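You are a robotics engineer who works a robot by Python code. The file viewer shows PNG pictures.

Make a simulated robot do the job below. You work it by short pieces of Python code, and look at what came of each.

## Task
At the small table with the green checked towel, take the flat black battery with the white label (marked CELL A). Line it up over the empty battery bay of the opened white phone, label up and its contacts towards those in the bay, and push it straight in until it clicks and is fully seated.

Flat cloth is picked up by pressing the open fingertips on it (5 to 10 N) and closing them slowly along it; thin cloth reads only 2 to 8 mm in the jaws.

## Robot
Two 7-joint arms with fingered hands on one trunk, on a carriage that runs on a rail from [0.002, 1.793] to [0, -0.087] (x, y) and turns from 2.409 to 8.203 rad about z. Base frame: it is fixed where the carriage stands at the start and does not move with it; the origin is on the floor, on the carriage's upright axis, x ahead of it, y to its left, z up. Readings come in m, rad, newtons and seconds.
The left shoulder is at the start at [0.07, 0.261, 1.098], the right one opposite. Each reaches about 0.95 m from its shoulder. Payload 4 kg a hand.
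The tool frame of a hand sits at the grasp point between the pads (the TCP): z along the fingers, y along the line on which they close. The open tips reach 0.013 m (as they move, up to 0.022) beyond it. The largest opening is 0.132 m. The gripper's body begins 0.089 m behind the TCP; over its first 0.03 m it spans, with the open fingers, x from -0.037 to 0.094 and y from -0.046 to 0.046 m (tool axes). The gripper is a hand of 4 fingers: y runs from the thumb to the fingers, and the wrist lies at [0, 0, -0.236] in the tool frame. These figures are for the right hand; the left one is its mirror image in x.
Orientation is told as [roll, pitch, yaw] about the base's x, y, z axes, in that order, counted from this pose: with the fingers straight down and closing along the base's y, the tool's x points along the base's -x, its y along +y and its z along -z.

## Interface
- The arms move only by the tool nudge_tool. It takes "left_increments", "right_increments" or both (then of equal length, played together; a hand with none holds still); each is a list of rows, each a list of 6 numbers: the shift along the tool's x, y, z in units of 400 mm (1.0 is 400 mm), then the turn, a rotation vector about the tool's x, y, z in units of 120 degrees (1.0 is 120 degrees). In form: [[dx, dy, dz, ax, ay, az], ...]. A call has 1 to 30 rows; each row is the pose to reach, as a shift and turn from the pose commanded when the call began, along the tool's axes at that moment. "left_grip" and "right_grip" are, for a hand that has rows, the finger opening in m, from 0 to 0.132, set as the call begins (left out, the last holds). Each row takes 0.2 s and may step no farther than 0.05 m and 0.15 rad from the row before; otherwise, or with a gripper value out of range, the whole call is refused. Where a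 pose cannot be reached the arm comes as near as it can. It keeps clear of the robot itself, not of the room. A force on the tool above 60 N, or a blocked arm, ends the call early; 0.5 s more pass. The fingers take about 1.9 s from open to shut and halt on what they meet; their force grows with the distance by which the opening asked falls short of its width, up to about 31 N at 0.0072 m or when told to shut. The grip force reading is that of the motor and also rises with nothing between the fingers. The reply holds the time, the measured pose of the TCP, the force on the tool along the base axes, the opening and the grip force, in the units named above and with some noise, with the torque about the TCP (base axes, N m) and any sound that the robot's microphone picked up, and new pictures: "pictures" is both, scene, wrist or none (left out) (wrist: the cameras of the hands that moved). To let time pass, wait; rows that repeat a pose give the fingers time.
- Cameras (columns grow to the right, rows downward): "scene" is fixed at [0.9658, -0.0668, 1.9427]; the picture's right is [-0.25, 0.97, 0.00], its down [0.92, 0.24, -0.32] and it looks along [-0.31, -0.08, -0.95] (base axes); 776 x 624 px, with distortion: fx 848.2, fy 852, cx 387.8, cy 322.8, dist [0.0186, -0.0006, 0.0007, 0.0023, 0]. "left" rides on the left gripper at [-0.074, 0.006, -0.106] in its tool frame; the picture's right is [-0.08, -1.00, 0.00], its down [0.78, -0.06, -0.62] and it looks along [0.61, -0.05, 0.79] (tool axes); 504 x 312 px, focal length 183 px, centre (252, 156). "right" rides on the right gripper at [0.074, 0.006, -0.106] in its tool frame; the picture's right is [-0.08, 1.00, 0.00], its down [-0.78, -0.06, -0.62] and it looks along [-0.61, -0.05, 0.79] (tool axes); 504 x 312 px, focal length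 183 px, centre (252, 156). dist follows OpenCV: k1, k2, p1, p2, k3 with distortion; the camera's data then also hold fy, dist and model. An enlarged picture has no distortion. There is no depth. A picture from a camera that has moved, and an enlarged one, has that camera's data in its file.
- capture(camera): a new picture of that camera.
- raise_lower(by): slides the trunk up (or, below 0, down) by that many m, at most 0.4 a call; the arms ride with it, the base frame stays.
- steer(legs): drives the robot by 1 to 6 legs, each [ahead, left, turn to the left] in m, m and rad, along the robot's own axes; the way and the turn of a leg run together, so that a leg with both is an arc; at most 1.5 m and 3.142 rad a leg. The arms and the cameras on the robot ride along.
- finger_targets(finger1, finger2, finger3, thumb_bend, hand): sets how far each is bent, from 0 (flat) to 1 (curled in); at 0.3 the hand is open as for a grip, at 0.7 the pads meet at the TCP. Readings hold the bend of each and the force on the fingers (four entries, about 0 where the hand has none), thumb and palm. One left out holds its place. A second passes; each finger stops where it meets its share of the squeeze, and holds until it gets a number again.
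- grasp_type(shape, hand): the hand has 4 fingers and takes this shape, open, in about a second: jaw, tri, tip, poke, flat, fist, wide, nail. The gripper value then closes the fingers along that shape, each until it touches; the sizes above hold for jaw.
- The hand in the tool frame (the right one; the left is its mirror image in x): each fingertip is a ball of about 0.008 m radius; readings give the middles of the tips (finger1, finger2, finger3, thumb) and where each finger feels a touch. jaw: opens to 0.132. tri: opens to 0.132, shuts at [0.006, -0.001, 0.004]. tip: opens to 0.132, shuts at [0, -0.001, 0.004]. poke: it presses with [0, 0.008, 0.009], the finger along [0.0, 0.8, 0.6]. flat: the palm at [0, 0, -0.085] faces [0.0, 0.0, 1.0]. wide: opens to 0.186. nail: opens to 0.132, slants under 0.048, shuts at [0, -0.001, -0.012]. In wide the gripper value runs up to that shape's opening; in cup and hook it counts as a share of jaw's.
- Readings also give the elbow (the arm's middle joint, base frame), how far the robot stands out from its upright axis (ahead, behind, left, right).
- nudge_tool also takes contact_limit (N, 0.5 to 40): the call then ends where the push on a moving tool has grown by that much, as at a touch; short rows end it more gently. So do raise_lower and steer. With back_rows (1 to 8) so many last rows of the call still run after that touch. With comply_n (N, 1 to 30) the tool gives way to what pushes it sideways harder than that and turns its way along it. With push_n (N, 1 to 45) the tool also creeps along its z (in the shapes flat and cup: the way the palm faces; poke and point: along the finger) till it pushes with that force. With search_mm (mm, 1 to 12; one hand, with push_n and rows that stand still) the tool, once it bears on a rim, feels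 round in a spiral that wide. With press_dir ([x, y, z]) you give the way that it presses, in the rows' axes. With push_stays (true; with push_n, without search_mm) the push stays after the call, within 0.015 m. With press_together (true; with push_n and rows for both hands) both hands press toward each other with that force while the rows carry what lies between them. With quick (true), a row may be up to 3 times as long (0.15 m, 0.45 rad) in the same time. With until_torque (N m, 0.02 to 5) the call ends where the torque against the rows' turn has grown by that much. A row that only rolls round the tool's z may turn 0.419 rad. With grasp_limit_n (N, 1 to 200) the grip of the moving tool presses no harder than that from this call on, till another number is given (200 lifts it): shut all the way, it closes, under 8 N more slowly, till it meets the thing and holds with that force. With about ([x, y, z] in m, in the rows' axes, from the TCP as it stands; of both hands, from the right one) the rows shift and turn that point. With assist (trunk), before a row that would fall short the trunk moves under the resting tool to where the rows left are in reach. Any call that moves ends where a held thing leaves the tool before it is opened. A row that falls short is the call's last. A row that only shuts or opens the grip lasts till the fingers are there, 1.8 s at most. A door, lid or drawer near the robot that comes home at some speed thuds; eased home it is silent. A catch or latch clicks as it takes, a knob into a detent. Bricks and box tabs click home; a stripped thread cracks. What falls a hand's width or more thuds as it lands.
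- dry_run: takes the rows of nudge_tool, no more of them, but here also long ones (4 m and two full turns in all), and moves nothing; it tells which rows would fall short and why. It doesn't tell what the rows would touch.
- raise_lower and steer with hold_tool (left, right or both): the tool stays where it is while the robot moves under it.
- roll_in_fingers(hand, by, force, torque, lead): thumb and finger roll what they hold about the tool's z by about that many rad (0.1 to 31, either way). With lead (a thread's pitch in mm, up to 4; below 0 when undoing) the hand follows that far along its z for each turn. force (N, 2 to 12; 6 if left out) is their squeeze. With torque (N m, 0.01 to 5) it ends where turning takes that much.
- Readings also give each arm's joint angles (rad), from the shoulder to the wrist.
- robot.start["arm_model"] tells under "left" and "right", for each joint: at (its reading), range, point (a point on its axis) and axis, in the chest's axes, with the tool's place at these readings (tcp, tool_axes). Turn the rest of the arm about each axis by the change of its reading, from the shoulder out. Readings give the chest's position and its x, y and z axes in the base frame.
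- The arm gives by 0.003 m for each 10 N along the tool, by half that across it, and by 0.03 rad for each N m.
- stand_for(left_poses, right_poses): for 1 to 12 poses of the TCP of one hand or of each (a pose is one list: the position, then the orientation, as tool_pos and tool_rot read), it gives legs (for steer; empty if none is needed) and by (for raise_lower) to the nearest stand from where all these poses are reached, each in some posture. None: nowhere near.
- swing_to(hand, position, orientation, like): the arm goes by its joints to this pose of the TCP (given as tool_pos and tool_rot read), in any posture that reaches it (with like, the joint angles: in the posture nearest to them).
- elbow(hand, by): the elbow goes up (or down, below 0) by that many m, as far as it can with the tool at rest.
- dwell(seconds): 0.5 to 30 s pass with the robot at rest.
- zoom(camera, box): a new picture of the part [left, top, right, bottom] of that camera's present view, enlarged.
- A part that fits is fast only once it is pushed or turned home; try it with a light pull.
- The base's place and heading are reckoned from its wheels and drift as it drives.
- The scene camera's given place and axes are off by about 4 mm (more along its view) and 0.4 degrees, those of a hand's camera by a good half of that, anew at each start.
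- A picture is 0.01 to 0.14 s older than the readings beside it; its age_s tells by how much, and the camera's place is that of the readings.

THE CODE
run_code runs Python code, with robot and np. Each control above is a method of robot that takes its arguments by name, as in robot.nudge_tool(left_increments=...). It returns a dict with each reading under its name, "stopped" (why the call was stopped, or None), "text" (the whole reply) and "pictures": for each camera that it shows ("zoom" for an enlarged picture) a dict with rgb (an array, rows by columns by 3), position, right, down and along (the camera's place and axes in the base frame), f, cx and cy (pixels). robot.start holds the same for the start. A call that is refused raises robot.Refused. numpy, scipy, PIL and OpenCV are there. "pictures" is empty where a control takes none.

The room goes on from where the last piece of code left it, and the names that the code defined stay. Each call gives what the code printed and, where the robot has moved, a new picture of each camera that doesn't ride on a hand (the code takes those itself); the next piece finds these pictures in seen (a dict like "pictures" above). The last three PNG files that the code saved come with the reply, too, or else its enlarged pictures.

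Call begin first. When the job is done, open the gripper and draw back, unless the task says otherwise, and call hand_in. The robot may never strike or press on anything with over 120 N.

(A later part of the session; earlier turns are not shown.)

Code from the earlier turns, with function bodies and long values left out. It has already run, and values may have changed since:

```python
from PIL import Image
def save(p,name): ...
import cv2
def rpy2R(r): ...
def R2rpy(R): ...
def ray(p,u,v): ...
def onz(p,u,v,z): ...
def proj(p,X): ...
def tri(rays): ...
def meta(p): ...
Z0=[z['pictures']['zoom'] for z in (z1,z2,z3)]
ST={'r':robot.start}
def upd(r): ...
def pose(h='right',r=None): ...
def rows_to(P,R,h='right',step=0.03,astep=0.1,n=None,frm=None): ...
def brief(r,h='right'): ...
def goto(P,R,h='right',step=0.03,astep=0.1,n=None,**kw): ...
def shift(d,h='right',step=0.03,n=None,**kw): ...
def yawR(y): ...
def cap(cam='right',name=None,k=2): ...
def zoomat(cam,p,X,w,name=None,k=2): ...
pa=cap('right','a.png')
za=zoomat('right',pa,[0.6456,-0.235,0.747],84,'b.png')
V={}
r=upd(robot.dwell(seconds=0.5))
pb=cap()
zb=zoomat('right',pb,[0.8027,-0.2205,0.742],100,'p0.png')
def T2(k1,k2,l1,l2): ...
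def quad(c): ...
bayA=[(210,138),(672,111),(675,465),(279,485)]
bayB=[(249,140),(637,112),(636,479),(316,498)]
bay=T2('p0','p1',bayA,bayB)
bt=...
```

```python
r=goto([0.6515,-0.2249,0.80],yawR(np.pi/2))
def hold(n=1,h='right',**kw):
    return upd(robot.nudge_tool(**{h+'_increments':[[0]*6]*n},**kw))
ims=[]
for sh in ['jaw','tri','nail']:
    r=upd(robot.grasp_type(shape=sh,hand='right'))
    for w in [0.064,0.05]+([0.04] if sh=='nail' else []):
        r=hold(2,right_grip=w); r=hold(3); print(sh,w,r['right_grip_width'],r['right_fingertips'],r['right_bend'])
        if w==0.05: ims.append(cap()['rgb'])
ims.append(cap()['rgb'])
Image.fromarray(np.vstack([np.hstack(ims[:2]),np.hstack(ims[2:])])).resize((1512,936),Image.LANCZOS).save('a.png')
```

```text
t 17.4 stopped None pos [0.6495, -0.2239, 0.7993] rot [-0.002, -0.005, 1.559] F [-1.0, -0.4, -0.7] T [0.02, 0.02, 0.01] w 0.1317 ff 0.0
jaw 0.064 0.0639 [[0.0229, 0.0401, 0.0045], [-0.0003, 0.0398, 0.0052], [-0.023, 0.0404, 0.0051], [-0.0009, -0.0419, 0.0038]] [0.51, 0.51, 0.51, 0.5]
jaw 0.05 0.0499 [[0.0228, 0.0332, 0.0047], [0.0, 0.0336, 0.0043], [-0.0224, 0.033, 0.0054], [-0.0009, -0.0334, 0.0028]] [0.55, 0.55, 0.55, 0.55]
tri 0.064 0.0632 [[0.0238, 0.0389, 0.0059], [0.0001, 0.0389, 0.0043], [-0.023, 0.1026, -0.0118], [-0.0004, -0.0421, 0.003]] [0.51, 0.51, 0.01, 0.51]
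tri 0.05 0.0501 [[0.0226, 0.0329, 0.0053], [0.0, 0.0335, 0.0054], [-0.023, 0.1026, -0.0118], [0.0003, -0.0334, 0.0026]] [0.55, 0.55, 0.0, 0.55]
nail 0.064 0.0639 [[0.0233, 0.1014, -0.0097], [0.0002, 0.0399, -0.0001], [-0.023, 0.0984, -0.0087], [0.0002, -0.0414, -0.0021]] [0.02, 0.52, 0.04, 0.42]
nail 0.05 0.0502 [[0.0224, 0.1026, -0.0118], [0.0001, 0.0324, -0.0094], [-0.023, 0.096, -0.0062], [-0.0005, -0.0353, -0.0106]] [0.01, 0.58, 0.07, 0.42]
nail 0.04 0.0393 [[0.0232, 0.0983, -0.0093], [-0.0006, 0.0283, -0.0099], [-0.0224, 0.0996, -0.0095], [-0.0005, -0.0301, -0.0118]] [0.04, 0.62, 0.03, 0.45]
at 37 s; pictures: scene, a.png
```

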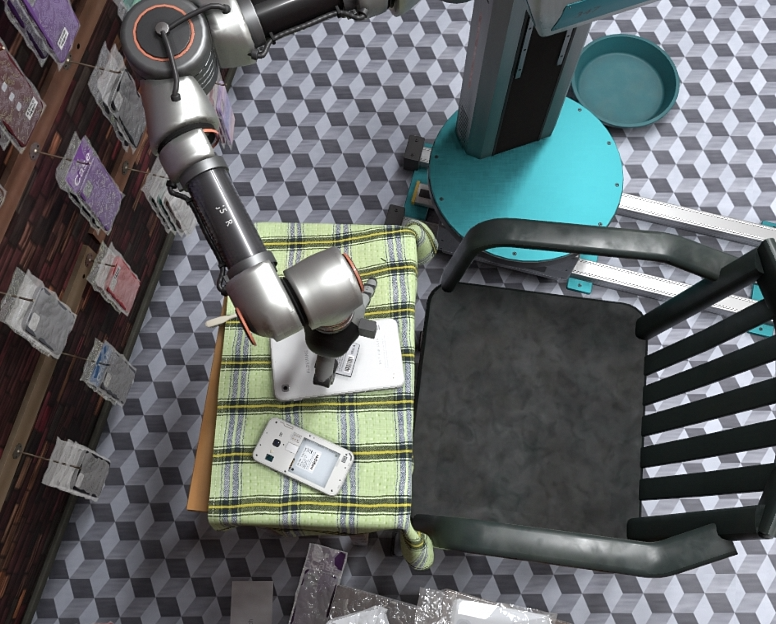

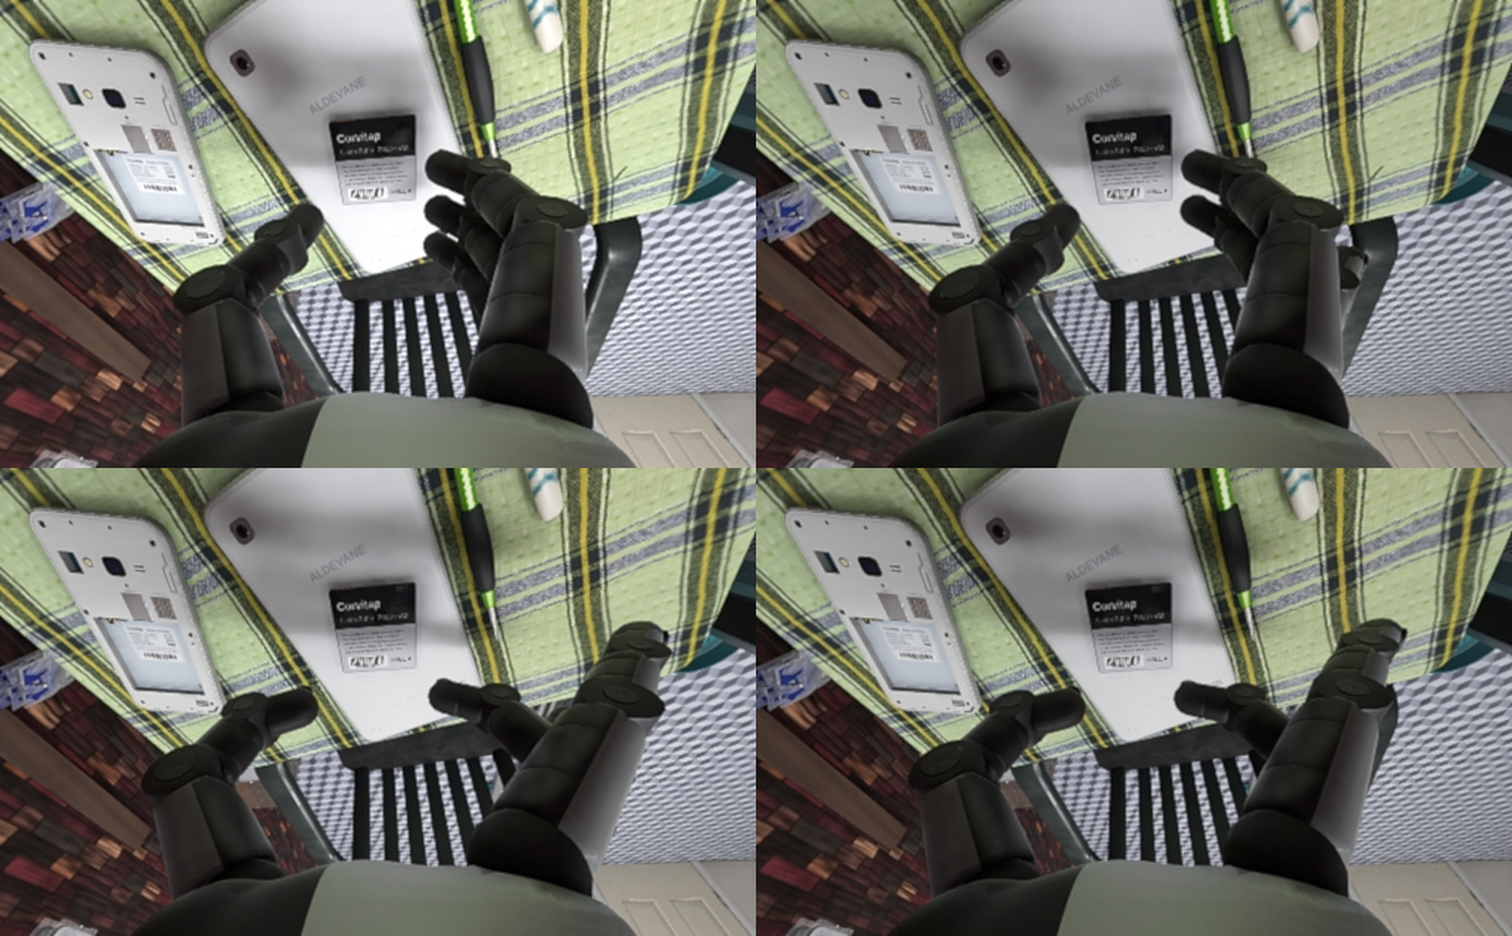

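```python
r=upd(robot.grasp_type(shape='jaw',hand='right'))
r=hold(2,right_grip=0.064); r=hold(2)
r=goto([0.6515,-0.2249,0.775],yawR(np.pi/2),contact_limit=3)
r=upd(robot.dwell(seconds=0.5)); brief(r)
pb=cap('right','a.png'); zb=zoomat('right',pb,[0.6515,-0.2249,0.75],200,'b.png'); V['b2']=(zb,r)
print(r['text'])
```

```text
t 41.8 stopped None pos [0.6526, -0.2235, 0.7744] rot [-0.001, 0.003, 1.569] F [0.3, 0.0, 0.0] T [0.03, 0.0, -0.01] w 0.0634 ff 0.1
t 42.3 stopped None pos [0.6527, -0.2234, 0.7745] rot [-0.001, 0.001, 1.569] F [0.5, 0.7, 0.0] T [-0.02, -0.01, 0.01] w 0.0634 ff 0.0
t: 42.3
left_tool_pos: [0.3735, 0.3802, 1.0995]
left_tool_rot: [-0.002, 0.0, 0.607]
left_wrist_force: [0.9, -0.9, 0.4]
left_mean force: [0.15, 0.13, -0.39]
left_wrist_torque: [0.0, 0.02, 0.05]
left_grip_width: 0.1318
left_finger_force: 0.0
left_shape: jaw
left_bend: [0.3, 0.3, 0.3, 0.3]
left_finger forces: [0.0, 0.1, 0.0, 0.0, 0.0, 0.0]
left_fingertips: [[-0.0223, 0.074, 0.0054], [0.0006, 0.074, 0.0048], [0.0227, 0.0743, 0.0049], [0.0001, -0.0758, 0.0028]]
left_joint angles: [1.995, 0.438, -1.553, 1.415, -1.213, 1.819, -0.545]
left_elbow: [0.0978, 0.5443, 1.2404]
right_tool_pos: [0.6527, -0.2234, 0.7745]
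right_tool_rot: [-0.001, 0.001, 1.569]
right_wrist_force: [0.5, 0.7, 0.0]
right_mean force: [0.4, 0.0, -0.16]
right_wrist_torque: [-0.02, -0.01, 0.01]
right_grip_width: 0.0634
right_finger_force: 0.0
right_shape: jaw
right_bend: [0.51, 0.51, 0.51, 0.51]
right_finger forces: [0.0, 0.1, 0.0, 0.0, 0.1, 0.0]
right_fingertips: [[0.0227, 0.0399, 0.0045], [0.0003, 0.0404, 0.0059], [-0.0225, 0.0397, 0.0048], [0.0006, -0.0425, 0.0041]]
right_joint angles: [1.187, 1.58, -1.431, 1.719, -1.607, 1.328, 0.754]
right_elbow: [0.4424, -0.4647, 1.0909]
trunk travel left (down, up): [-0.575, 0.365]
robot x, y, heading: [0.0, -0.0016, 0.607]
stands out: [1.242, 0.269, 1.715, 0.698]
chest position: [-0.0006, -0.0003, 1.0986]
chest axes: [[0.8224, 0.5689, 0.0], [-0.5689, 0.8224, 0.0], [0.0, 0.0, 1.0]]
at 42 s; pictures: scene, a.png, b.png
```

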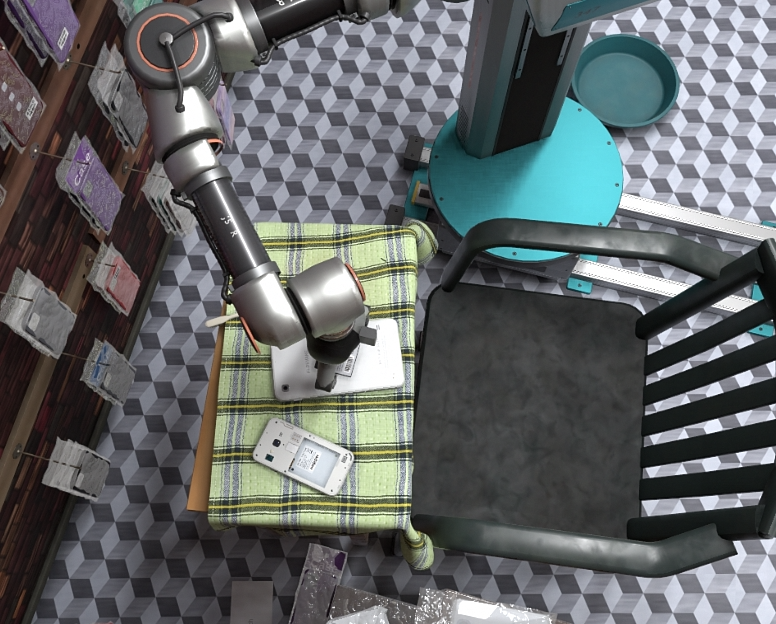

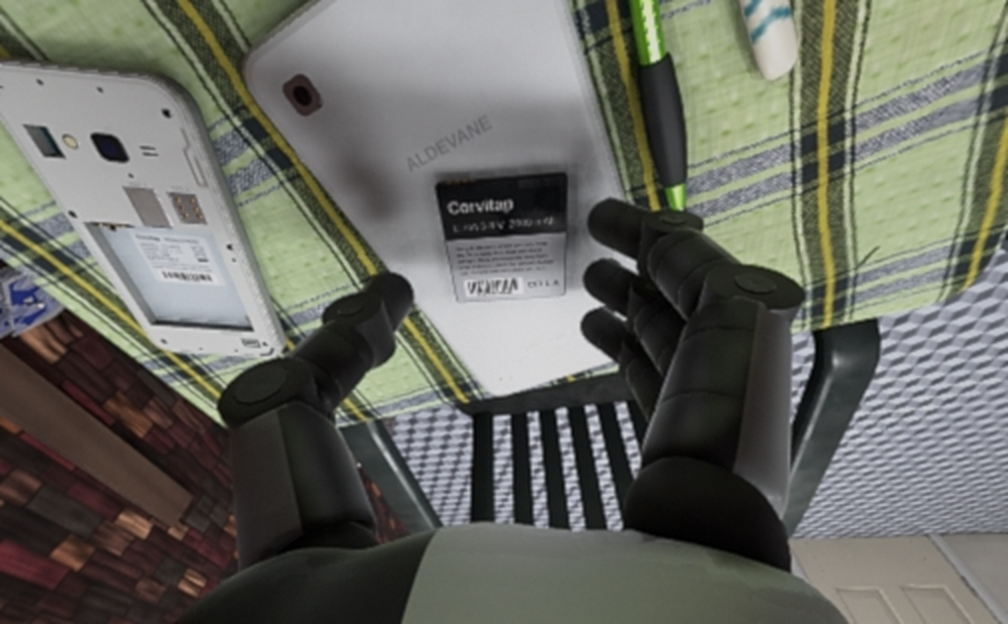

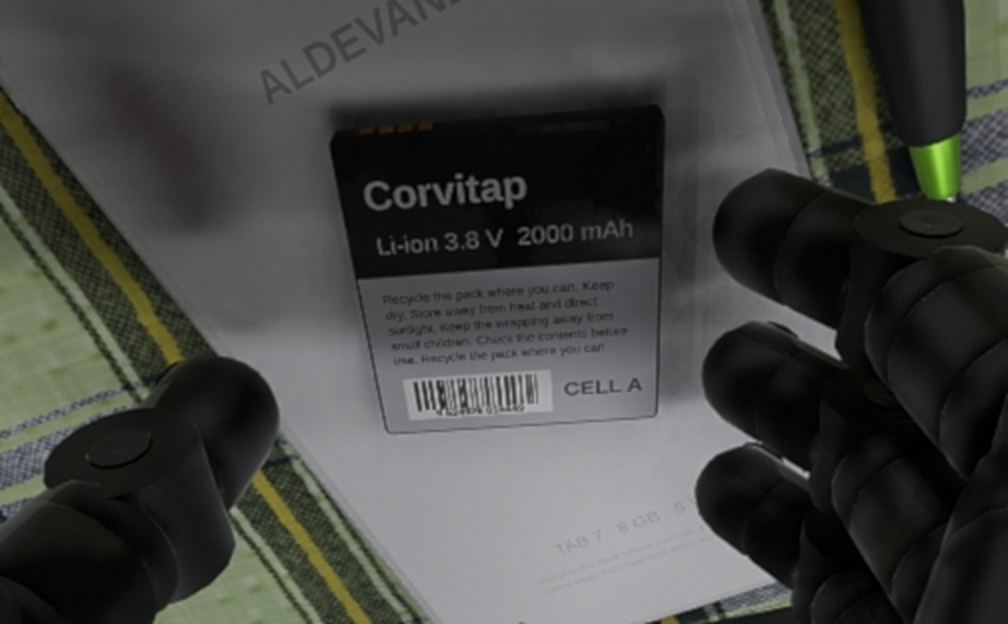

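```python
for z in [0.738,0.740,0.742]:
    print(z); quad(np.array([onz(V['b2'][0],u/2,v/2,z) for u,v in [(329,145),(665,120),(657,416),(386,435)]]))
    print(onz(V['b2'][0],356/2,279/2,z),onz(V['b2'][0],660/2,257/2,z))
T2('b0','b2',[(196,339),(689,314),(275,537),(520,524),(267,478),(515,466)],[(356,279),(660,257),(410,419),(551,410),(403,379),(551,370)]);
```

```text
0.738
centre [ 0.6508 -0.2217  0.738 ]
  51.42 mm 179.66 deg;  54.99 mm 89.97 deg;  51.46 mm 0.42 deg;  55.68 mm -90.07 deg;
[ 0.6764 -0.2267  0.738 ] [ 0.6253 -0.2267  0.738 ]
0.74
centre [ 0.6507 -0.2228  0.74  ]
  50.69 mm 179.66 deg;  54.21 mm 89.97 deg;  50.73 mm 0.42 deg;  54.89 mm -90.07 deg;
[ 0.6759 -0.2277  0.74  ] [ 0.6256 -0.2277  0.74  ]
0.742
centre [ 0.6506 -0.2238  0.742 ]
  49.97 mm 179.66 deg;  53.44 mm 89.97 deg;  50.00 mm 0.42 deg;  54.10 mm -90.07 deg;
[ 0.6755 -0.2287  0.742 ] [ 0.6258 -0.2287  0.742 ]
[ 0.6766 -0.2273  0.7391] 0.42
[ 0.6263 -0.2285  0.7412] 0.62
[ 0.6718 -0.1985  0.74  ] 0.72
[ 0.6452 -0.199   0.7404] 0.37
[ 0.6718 -0.207   0.7392] 0.57
[ 0.645  -0.2074  0.7401] 0.6
at 42 s; pictures: none, as the robot has not moved
```

```python
def avgpose(n=4,h='right'):
    Ps=[];Rs=[]
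    for i in range(n):
        r=upd(robot.dwell(seconds=0.5)); Ps.append(r[h+'_tool_pos']); Rs.append(r[h+'_tool_rot'])
    r=dict(r); r[h+'_tool_pos']=np.mean(Ps,0); r[h+'_tool_rot']=np.mean(Rs,0); upd(r)
    print('avg',r[h+'_tool_pos'],r[h+'_tool_rot'],'sd',np.std(Ps,0),np.std(Rs,0), 'F',r.get(h+'_mean force'))
    return r
avgpose()
r=goto([0.6507,-0.2229,0.757],yawR(np.pi/2),step=0.005,contact_limit=2)
avgpose()
pb=cap(); zb=zoomat('right',pb,[0.6515,-0.2249,0.745],200,'b.png'); V['b3']=(zb,ST['r'])
```

```text
avg [ 0.6527 -0.2234  0.7746] [-0.001  0.001  1.569] sd [0.0001 0.     0.    ] [0. 0. 0.] F [-0.3, 0.05, 0.01]
t 45.6 stopped None pos [0.6512, -0.2231, 0.7568] rot [-0.001, 0.001, 1.569] F [0.3, -0.2, -0.5] T [0.0, -0.02, -0.01] w 0.0634 ff 0.0
avg [ 0.6512 -0.223   0.7568] [-0.001  0.001  1.569] sd [0. 0. 0.] [0. 0. 0.] F [-0.03, -0.02, 0.17]
at 48 s; pictures: scene, b.png
```

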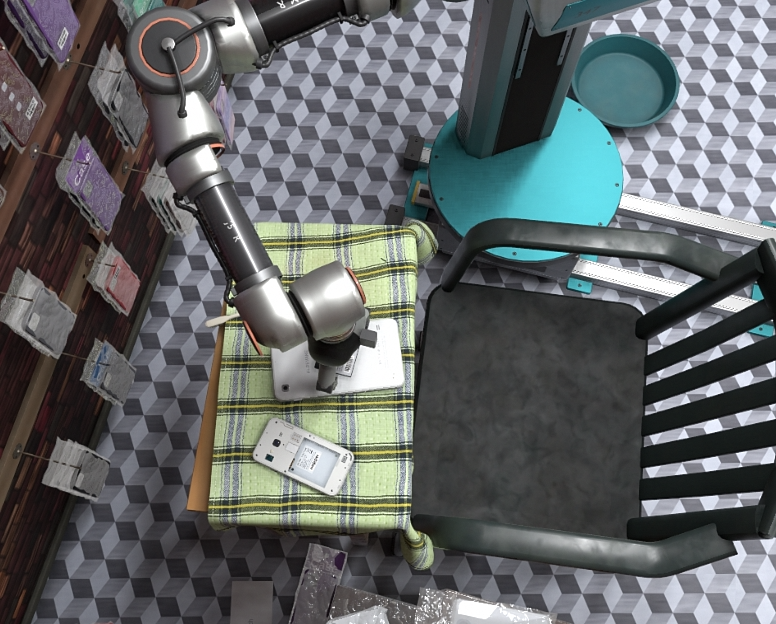

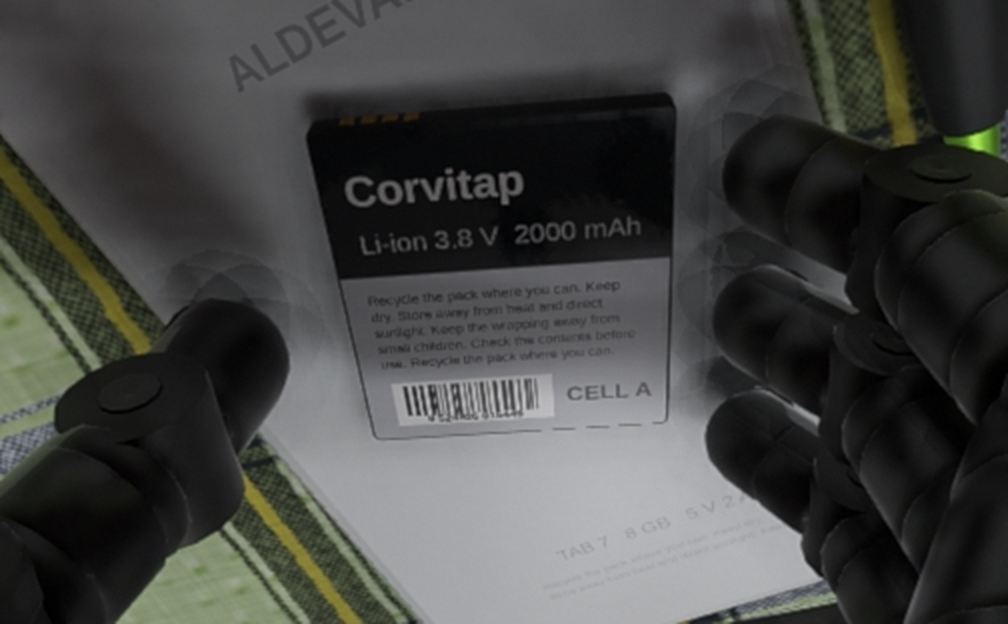

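```python
P,Rc=pose()
tips=np.array([[0.023,0.040,0.005],[0,0.040,0.005],[-0.023,0.040,0.005],[0,-0.042,0.0035]])
im=cv2.resize(zb['rgb'],None,fx=2,fy=2,interpolation=cv2.INTER_CUBIC); im=np.clip((im/255.)**0.55*255,0,255).astype(np.uint8)
for t,rad in zip(tips,[.008,.008,.008,.0095]):
    X=P+Rc@t; u,v=proj(zb,X)*2; d=(X-zb['position'])@zb['along']
    cv2.circle(im,(int(u),int(v)),int(2*zb['f']*rad/d),(255,0,0),1)
Image.fromarray(im).save('a.png')
quad(np.array([onz(zb,u/2,v/2,0.740) for u,v in [(304,137),(676,108),(667,422),(374,440)]]))
r=shift([0,0,-0.014],step=0.001,contact_limit=1.5)
r=upd(robot.dwell(seconds=0.5)); brief(r); print(r['right_mean force'],r['right_finger forces'],r['right_fingertips'])
pb=cap(); zb=zoomat('right',pb,[0.6515,-0.2249,0.745],200,'b.png'); V['b4']=(zb,ST['r'])
```

```text
centre [ 0.6513 -0.2247  0.74  ]
  50.81 mm 179.91 deg;  54.58 mm 89.87 deg;  50.61 mm -0.04 deg;  54.62 mm -89.91 deg;
t 49.1 stopped stopped in row 5 (right hand): the force on the tool changed by as much as was asked; the commanded pose now lies on the row's line, as far along as the tool got pos [0.6508, -0.2239, 0.7542] rot [-0.001, 0.001, 1.569] F [0.5, 0.1, -0.1] T [0.0, 0.06, -0.03] w 0.0636 ff 0.1
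   >> stopped in row 5 (right hand): the force on the tool changed by as much as was asked; the commanded pose now lies on the row's line, as far along as the tool got
t 49.6 stopped None pos [0.6508, -0.224, 0.7542] rot [-0.001, 0.001, 1.569] F [-0.1, -0.5, 0.3] T [0.03, 0.02, -0.01] w 0.0636 ff 0.0
[0.22, -0.46, 0.45] [0.0, 0.0, 0.5, 0.1, 0.1, 0.0] [[0.0227, 0.0399, 0.0045], [0.0004, 0.04, 0.0059], [-0.0225, 0.0397, 0.0048], [0.0006, -0.0425, 0.0041]]
at 50 s; pictures: scene, a.png, b.png
```

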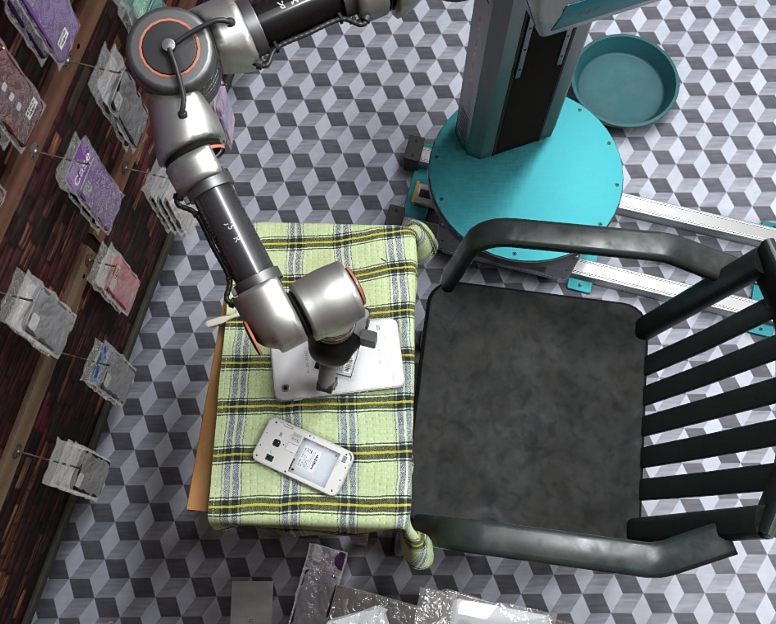

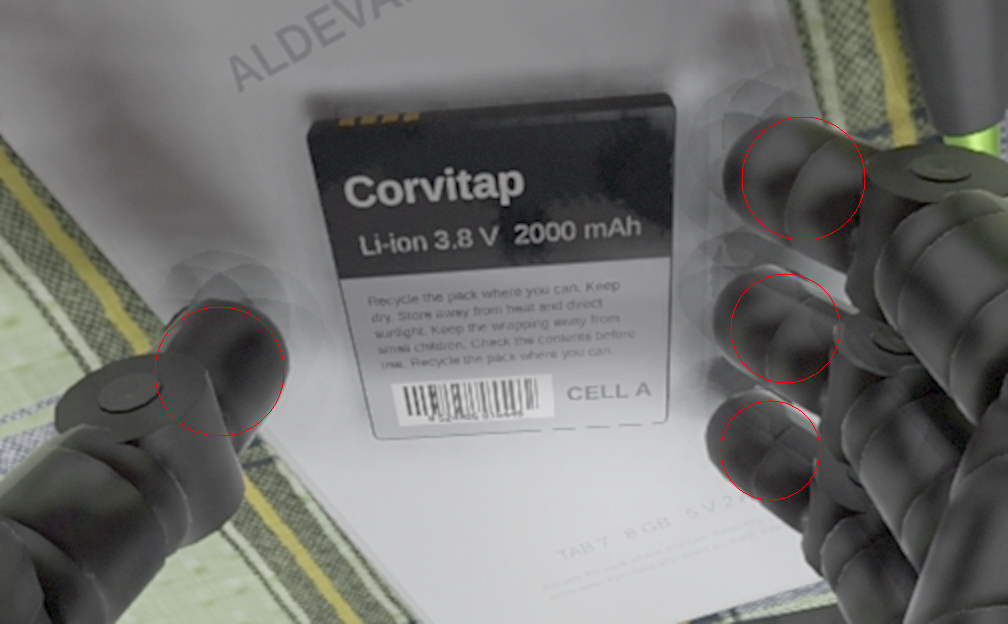

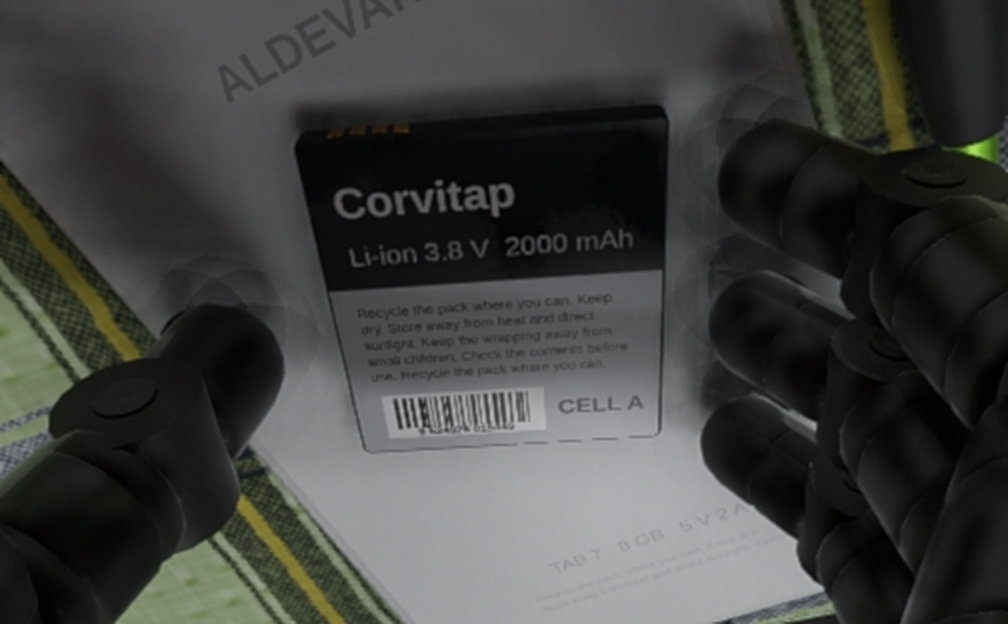

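```python
r=hold(4,push_n=2.5); brief(r); print(r.get('right_mean force'),r['right_finger forces'],r['right_fingertips'])
r=hold(8,right_grip=0.0,grasp_limit_n=5,push_n=2); brief(r); print(r['text'])
pb=cap(); zb=zoomat('right',pb,[0.6515,-0.2249,0.745],200,'b.png'); V['b5']=(zb,ST['r'])
```

```text
t 50.6 stopped None pos [0.6507, -0.224, 0.7538] rot [0.001, 0.001, 1.569] F [0.3, 0.0, 2.0] T [0.04, 0.09, 0.0] w 0.0637 ff 0.0
[0.22, -0.04, 1.89] [0.1, 1.8, 0.7, 0.0, 0.0, 0.0] [[0.0227, 0.0399, 0.0045], [0.0004, 0.04, 0.0059], [-0.0225, 0.0397, 0.0048], [0.0006, -0.0425, 0.0041]]
t 53.5 stopped None pos [0.6494, -0.2232, 0.7571] rot [0.0, 0.0, 1.566] F [0.6, 0.2, 2.7] T [-0.02, 0.02, 0.01] w 0.035 ff 5.0
t: 53.5
left_tool_pos: [0.3733, 0.3803, 1.0996]
left_tool_rot: [-0.004, 0.0, 0.607]
left_wrist_force: [-0.2, -0.6, 0.1]
left_mean force: [0.13, -0.12, -0.01]
left_wrist_torque: [0.0, -0.01, 0.01]
left_grip_width: 0.1318
left_finger_force: 0.1
left_shape: jaw
left_bend: [0.3, 0.3, 0.3, 0.3]
left_finger forces: [0.1, 0.0, 0.0, 0.1, 0.1, 0.0]
left_fingertips: [[-0.0223, 0.074, 0.0054], [0.0006, 0.074, 0.0048], [0.0227, 0.0743, 0.0049], [0.0001, -0.0758, 0.0028]]
left_joint angles: [1.995, 0.438, -1.553, 1.415, -1.213, 1.819, -0.545]
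left_elbow: [0.0978, 0.5443, 1.2404]
right_tool_pos: [0.6494, -0.2232, 0.7571]
right_tool_rot: [0.0, 0.0, 1.566]
right_wrist_force: [0.6, 0.2, 2.7]
right_mean force: [-0.57, 0.05, 3.23]
right_wrist_torque: [-0.02, 0.02, 0.01]
right_grip_width: 0.035
right_finger_force: 5.0
right_shape: jaw
right_bend: [0.6, 0.6, 0.59, 0.6]
right_finger forces: [1.3, 0.7, 0.6, 0.0, 1.8, 0.0]
right_fingertips: [[0.0225, 0.0235, 0.0055], [-0.0007, 0.0251, 0.0048], [-0.0231, 0.0256, 0.0052], [0.0001, -0.0252, 0.0025]]
right_touch: [[0.0205, 0.0243, 0.0128], [0.0, 0.024, 0.0116], [-0.0226, 0.0237, 0.0115], [0.0022, -0.0266, 0.0132]]
right_joint angles: [1.155, 1.569, -1.445, 1.712, -1.613, 1.286, 0.756]
right_elbow: [0.4454, -0.4642, 1.0885]
right joints allow a turn about the tool's z of: [2.269, -3.665]
trunk travel left (down, up): [-0.575, 0.365]
robot x, y, heading: [0.0, -0.0016, 0.607]
stands out: [1.242, 0.269, 1.716, 0.697]
chest position: [-0.0008, -0.0002, 1.0985]
chest axes: [[0.8224, 0.5689, 0.0002], [-0.5689, 0.8224, -0.0002], [-0.0002, 0.0001, 1.0]]
at 54 s; pictures: scene, b.png
```

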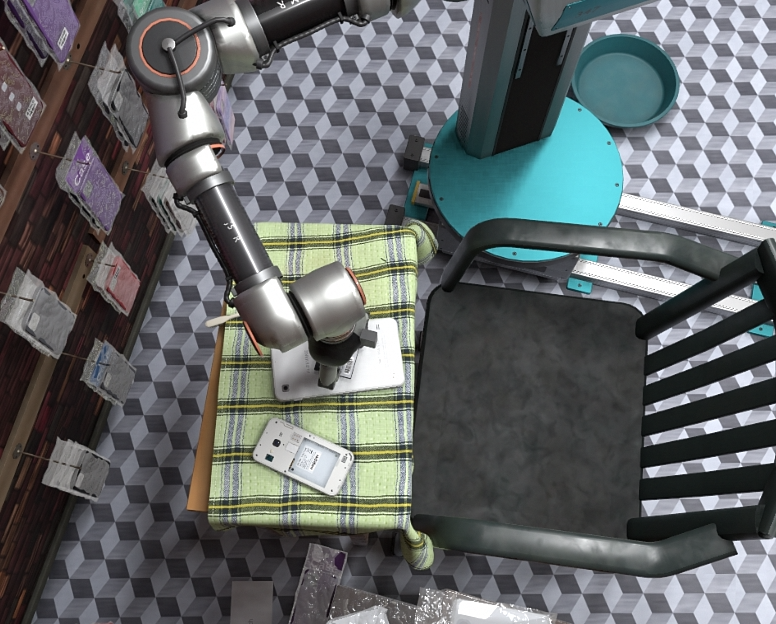

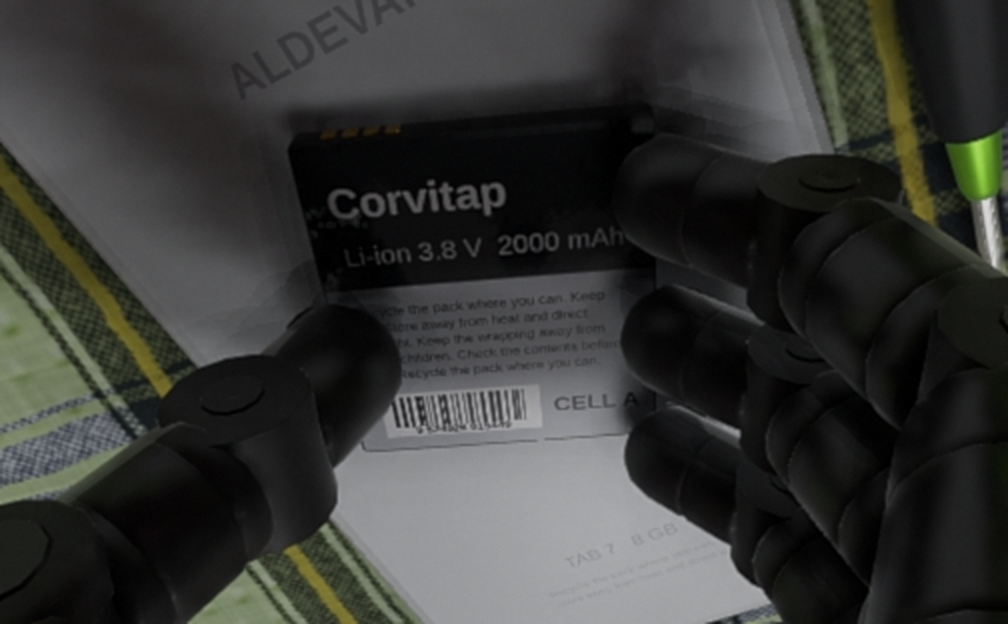

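```python
r=shift([0,0,0.03],step=0.006,right_grip=0.066)
r=upd(robot.grasp_type(shape='nail',hand='right'))
ims=[]
for w in [0.062,0.058,0.054,0.050]:
    r=hold(2,right_grip=w); r=hold(2); print(w,r['right_grip_width'],r['right_fingertips'],r['right_bend'])
    z=robot.zoom(camera='right',box=[175,95,335,194])['pictures']['zoom']
    ims.append(np.clip((z['rgb']/255.)**0.5*255,0,255).astype(np.uint8))
Image.fromarray(np.vstack([np.hstack(ims[:2]),np.hstack(ims[2:])])).resize((1512,936),Image.LANCZOS).save('a.png')
```

```text
t 55.1 stopped None pos [0.6502, -0.2241, 0.7866] rot [0.0, 0.0, 1.566] F [-0.6, 0.2, 0.1] T [0.01, -0.01, 0.02] w 0.065 ff 0.0
0.062 0.0616 [[0.0232, 0.0975, -0.0077], [0.0004, 0.0396, -0.0024], [-0.0227, 0.0984, -0.0083], [-0.0004, -0.0397, -0.0024]] [0.05, 0.53, 0.05, 0.42]
0.058 0.0582 [[0.0228, 0.1023, -0.0109], [0.0009, 0.0371, -0.0037], [-0.0232, 0.101, -0.0101], [-0.0001, -0.0382, -0.0061]] [0.02, 0.54, 0.02, 0.42]
0.054 0.0536 [[0.0232, 0.0992, -0.0101], [0.0003, 0.0348, -0.0066], [-0.0228, 0.1029, -0.0126], [0.0, -0.0366, -0.0089]] [0.03, 0.56, 0.01, 0.42]
0.05 0.05 [[0.0234, 0.1028, -0.0119], [0.0004, 0.0334, -0.0093], [-0.0233, 0.1022, -0.0122], [-0.0009, -0.0349, -0.0113]] [0.01, 0.58, 0.02, 0.42]
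at 64 s; pictures: scene, a.png
```

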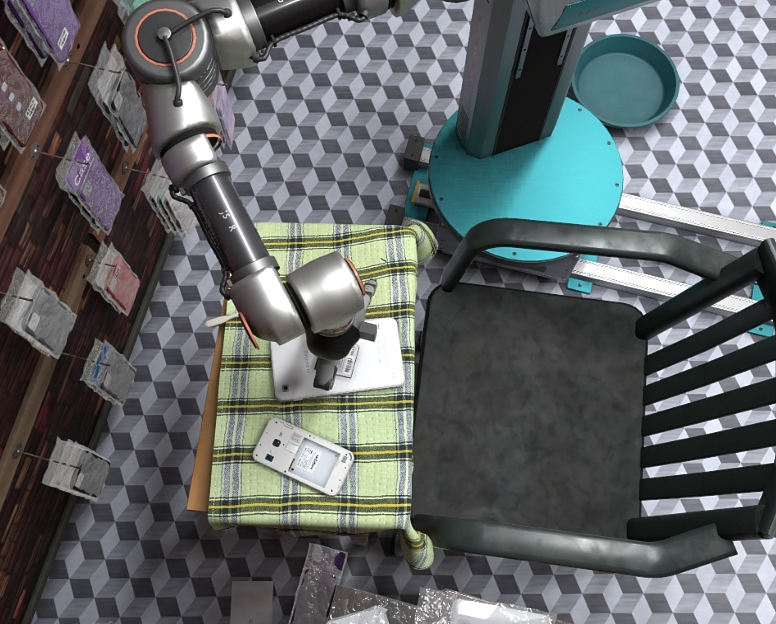

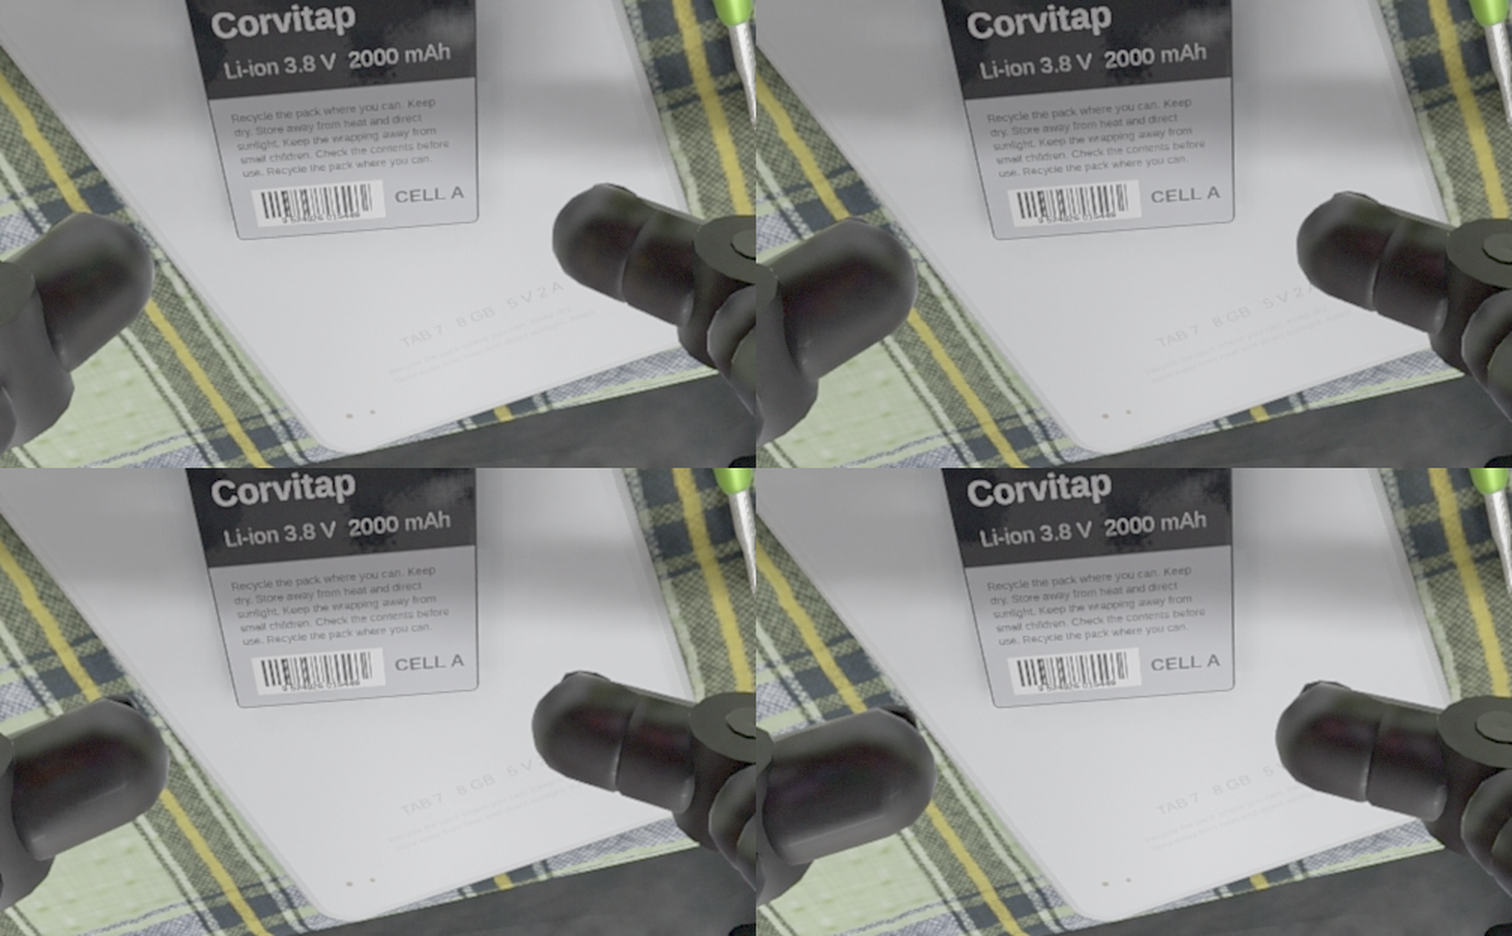

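```python
off=np.array([0.0057,0.004,0])
for nm,uv,z in [('brush end',(412,50),0.742),('brush mid',(262,95),0.74),('screw tip',(521,99),0.735),('screw end',(302,118),0.74),('tab',(288,158),0.742),('tab',(607,121),0.742),('tab',(626,290),0.742),('tab',(303,328),0.742),('ph',(290,368),0.74),('ph',(503,462),0.74),('ph',(455,572),0.74),('ph',(238,470),0.74)]:
    print(nm,onz(Z0[0],*uv,z)+off)
pb=cap('right','a.png')
P,Rc=pose(); print(P)
print([onz(pb,*uv,0.735) for uv in [(370,20)]])
s=robot.zoom(camera='scene',box=[250,260,420,400])['pictures']['zoom']; save(s,'s.png')
```

```text
brush end [ 0.5572 -0.2785  0.742 ]
brush mid [ 0.6068 -0.3573  0.74  ]
screw tip [ 0.5683 -0.2081  0.735 ]
screw end [ 0.6145 -0.33    0.74  ]
tab [ 0.641  -0.3302  0.742 ]
tab [ 0.571  -0.1544  0.742 ]
tab [ 0.6679 -0.1179  0.742 ]
tab [ 0.7367 -0.2915  0.742 ]
ph [ 0.7606 -0.2921  0.74  ]
ph [ 0.7816 -0.1602  0.74  ]
ph [ 0.8472 -0.1697  0.74  ]
ph [ 0.8238 -0.3031  0.74  ]
[ 0.6504 -0.2238  0.7866]
[array([ 0.5639, -0.2874,  0.735 ])]
at 64 s; pictures: a.png, s.png
```

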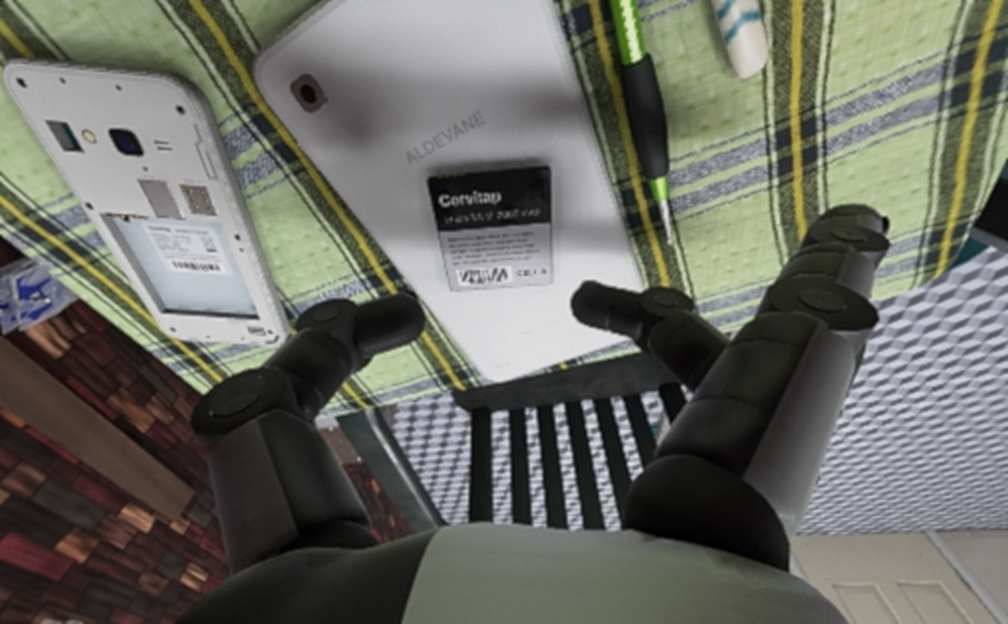

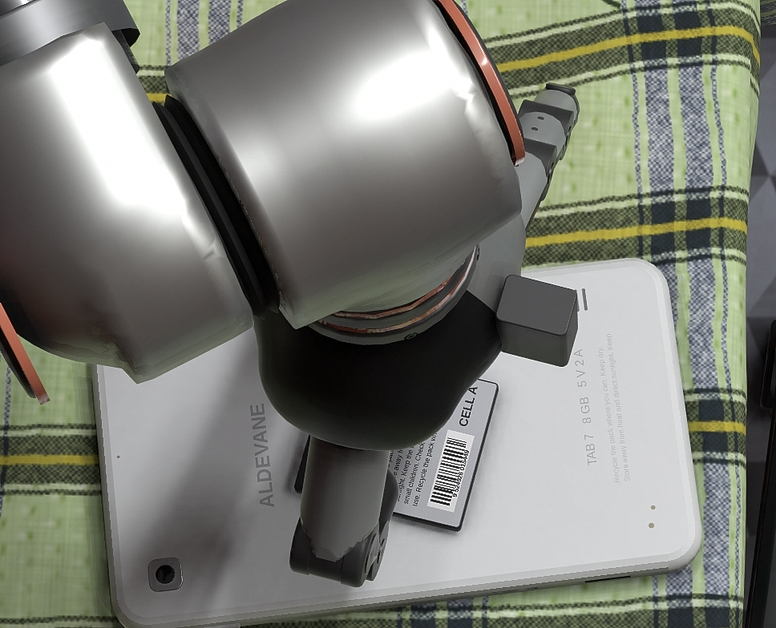

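```python
r=hold(2,right_grip=0.056); r=hold(2); print(r['right_grip_width'],r['right_fingertips'],r['right_bend'])
r=goto([0.6505,-0.2245,0.7535],yawR(np.pi/2),step=0.004,contact_limit=2)
r=upd(robot.dwell(seconds=0.5)); brief(r)
def view(name='b.png',box=[165,80,345,191],g=0.55,cam='right'):
    z=robot.zoom(camera=cam,box=box)['pictures']['zoom']
    im=np.clip((z['rgb']/255.)**g*255,0,255).astype(np.uint8)
    Image.fromarray(im).resize((im.shape[1]*2,im.shape[0]*2),Image.LANCZOS).save(name)
    return z
z=view()
```

```text
0.0556 [[0.0234, 0.1028, -0.0119], [-0.0001, 0.0362, -0.0041], [-0.0233, 0.1022, -0.0122], [0.0003, -0.0379, -0.0075]] [0.01, 0.55, 0.02, 0.42]
t 67.7 stopped None pos [0.6503, -0.2249, 0.752] rot [0.0, 0.002, 1.577] F [0.4, 0.4, 1.2] T [-0.01, 0.0, 0.03] w 0.0556 ff 0.1
t 68.2 stopped None pos [0.6502, -0.2247, 0.7522] rot [0.0, 0.002, 1.577] F [-0.7, 0.4, 0.0] T [-0.01, -0.01, 0.01] w 0.0556 ff 0.0
at 68 s; pictures: scene, b.png
```

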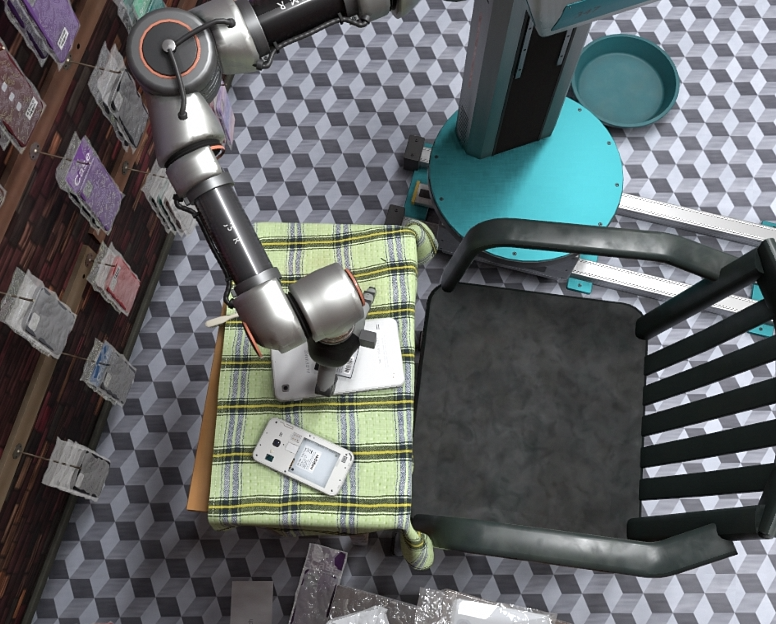

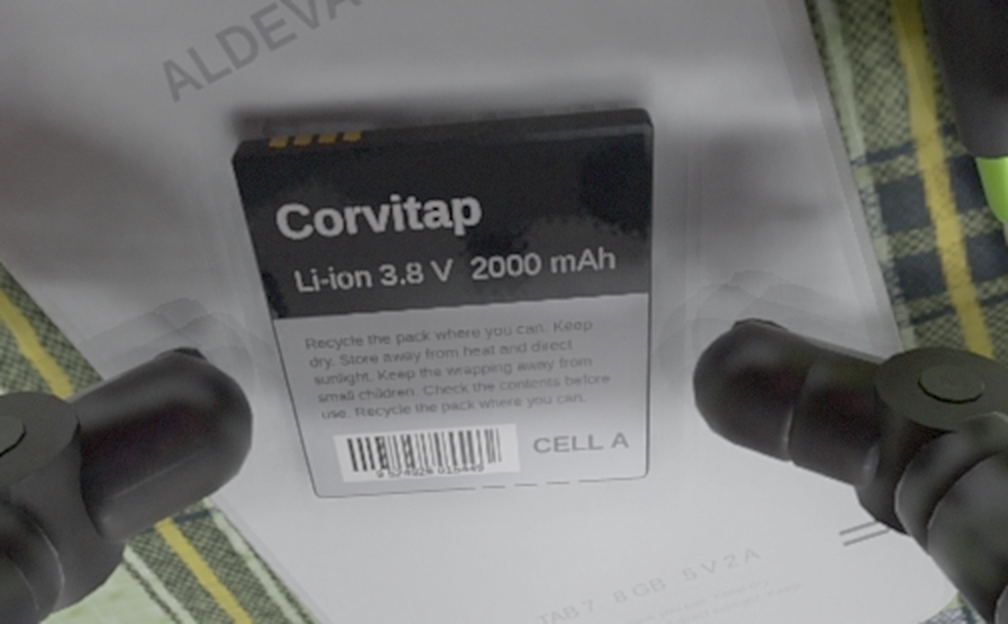

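```python
quad(np.array([onz(z,u/2,v/2,0.740) for u,v in [(231,161),(654,124),(648,477),(315,499)]]))
r=hold(2,right_grip=0.052); r=hold(2); print(r['right_grip_width'],r['right_fingertips'],r['right_bend'])
P,Rc=pose()
r=goto([P[0],P[1],0.7455],yawR(np.pi/2),step=0.002,contact_limit=2)
z=view('a.png')
r=shift([0,0,-0.008],step=0.001,contact_limit=2)
r=upd(robot.dwell(seconds=0.5)); brief(r); print(r['right_mean force'],r['right_finger forces'],r['right_fingertips'],r.get('right_touch'))
z=view()
```

```text
centre [ 0.6536 -0.2218  0.74  ]
  51.21 mm -178.86 deg;  55.60 mm 90.77 deg;  51.31 mm 0.89 deg;  55.38 mm -89.33 deg;
0.0517 [[0.0226, 0.1019, -0.0113], [0.0, 0.0342, -0.0079], [-0.0223, 0.1024, -0.0123], [0.0006, -0.0359, -0.0094]] [0.02, 0.57, 0.01, 0.42]
t 70.8 stopped None pos [0.6502, -0.2234, 0.747] rot [0.002, 0.002, 1.567] F [-1.0, -0.5, -0.9] T [0.0, -0.04, 0.04] w 0.0517 ff 0.1
t 72.9 stopped stopped in row 8 (right hand): the force on the tool changed by as much as was asked; the commanded pose now lies on the row's line, as far along as the tool got pos [0.6502, -0.2235, 0.7419] rot [0.0, 0.002, 1.567] F [-0.1, -0.2, 1.7] T [-0.02, -0.03, 0.01] w 0.0517 ff 0.0
   >> stopped in row 8 (right hand): the force on the tool changed by as much as was asked; the commanded pose now lies on the row's line, as far along as the tool got
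t 73.4 stopped None pos [0.6502, -0.2235, 0.7418] rot [0.0, 0.002, 1.567] F [0.1, -0.7, 1.5] T [0.02, -0.04, 0.01] w 0.0517 ff 0.1
[0.36, -0.12, 0.64] [0.1, 0.0, 0.1, 0.0, 1.1, 0.0] [[0.0226, 0.1019, -0.0113], [0.0, 0.0342, -0.0079], [-0.0223, 0.1024, -0.0123], [0.0004, -0.0356, -0.0097]] [None, None, None, [-0.0011, -0.0316, 0.0002]]
at 73 s; pictures: scene, a.png, b.png
```

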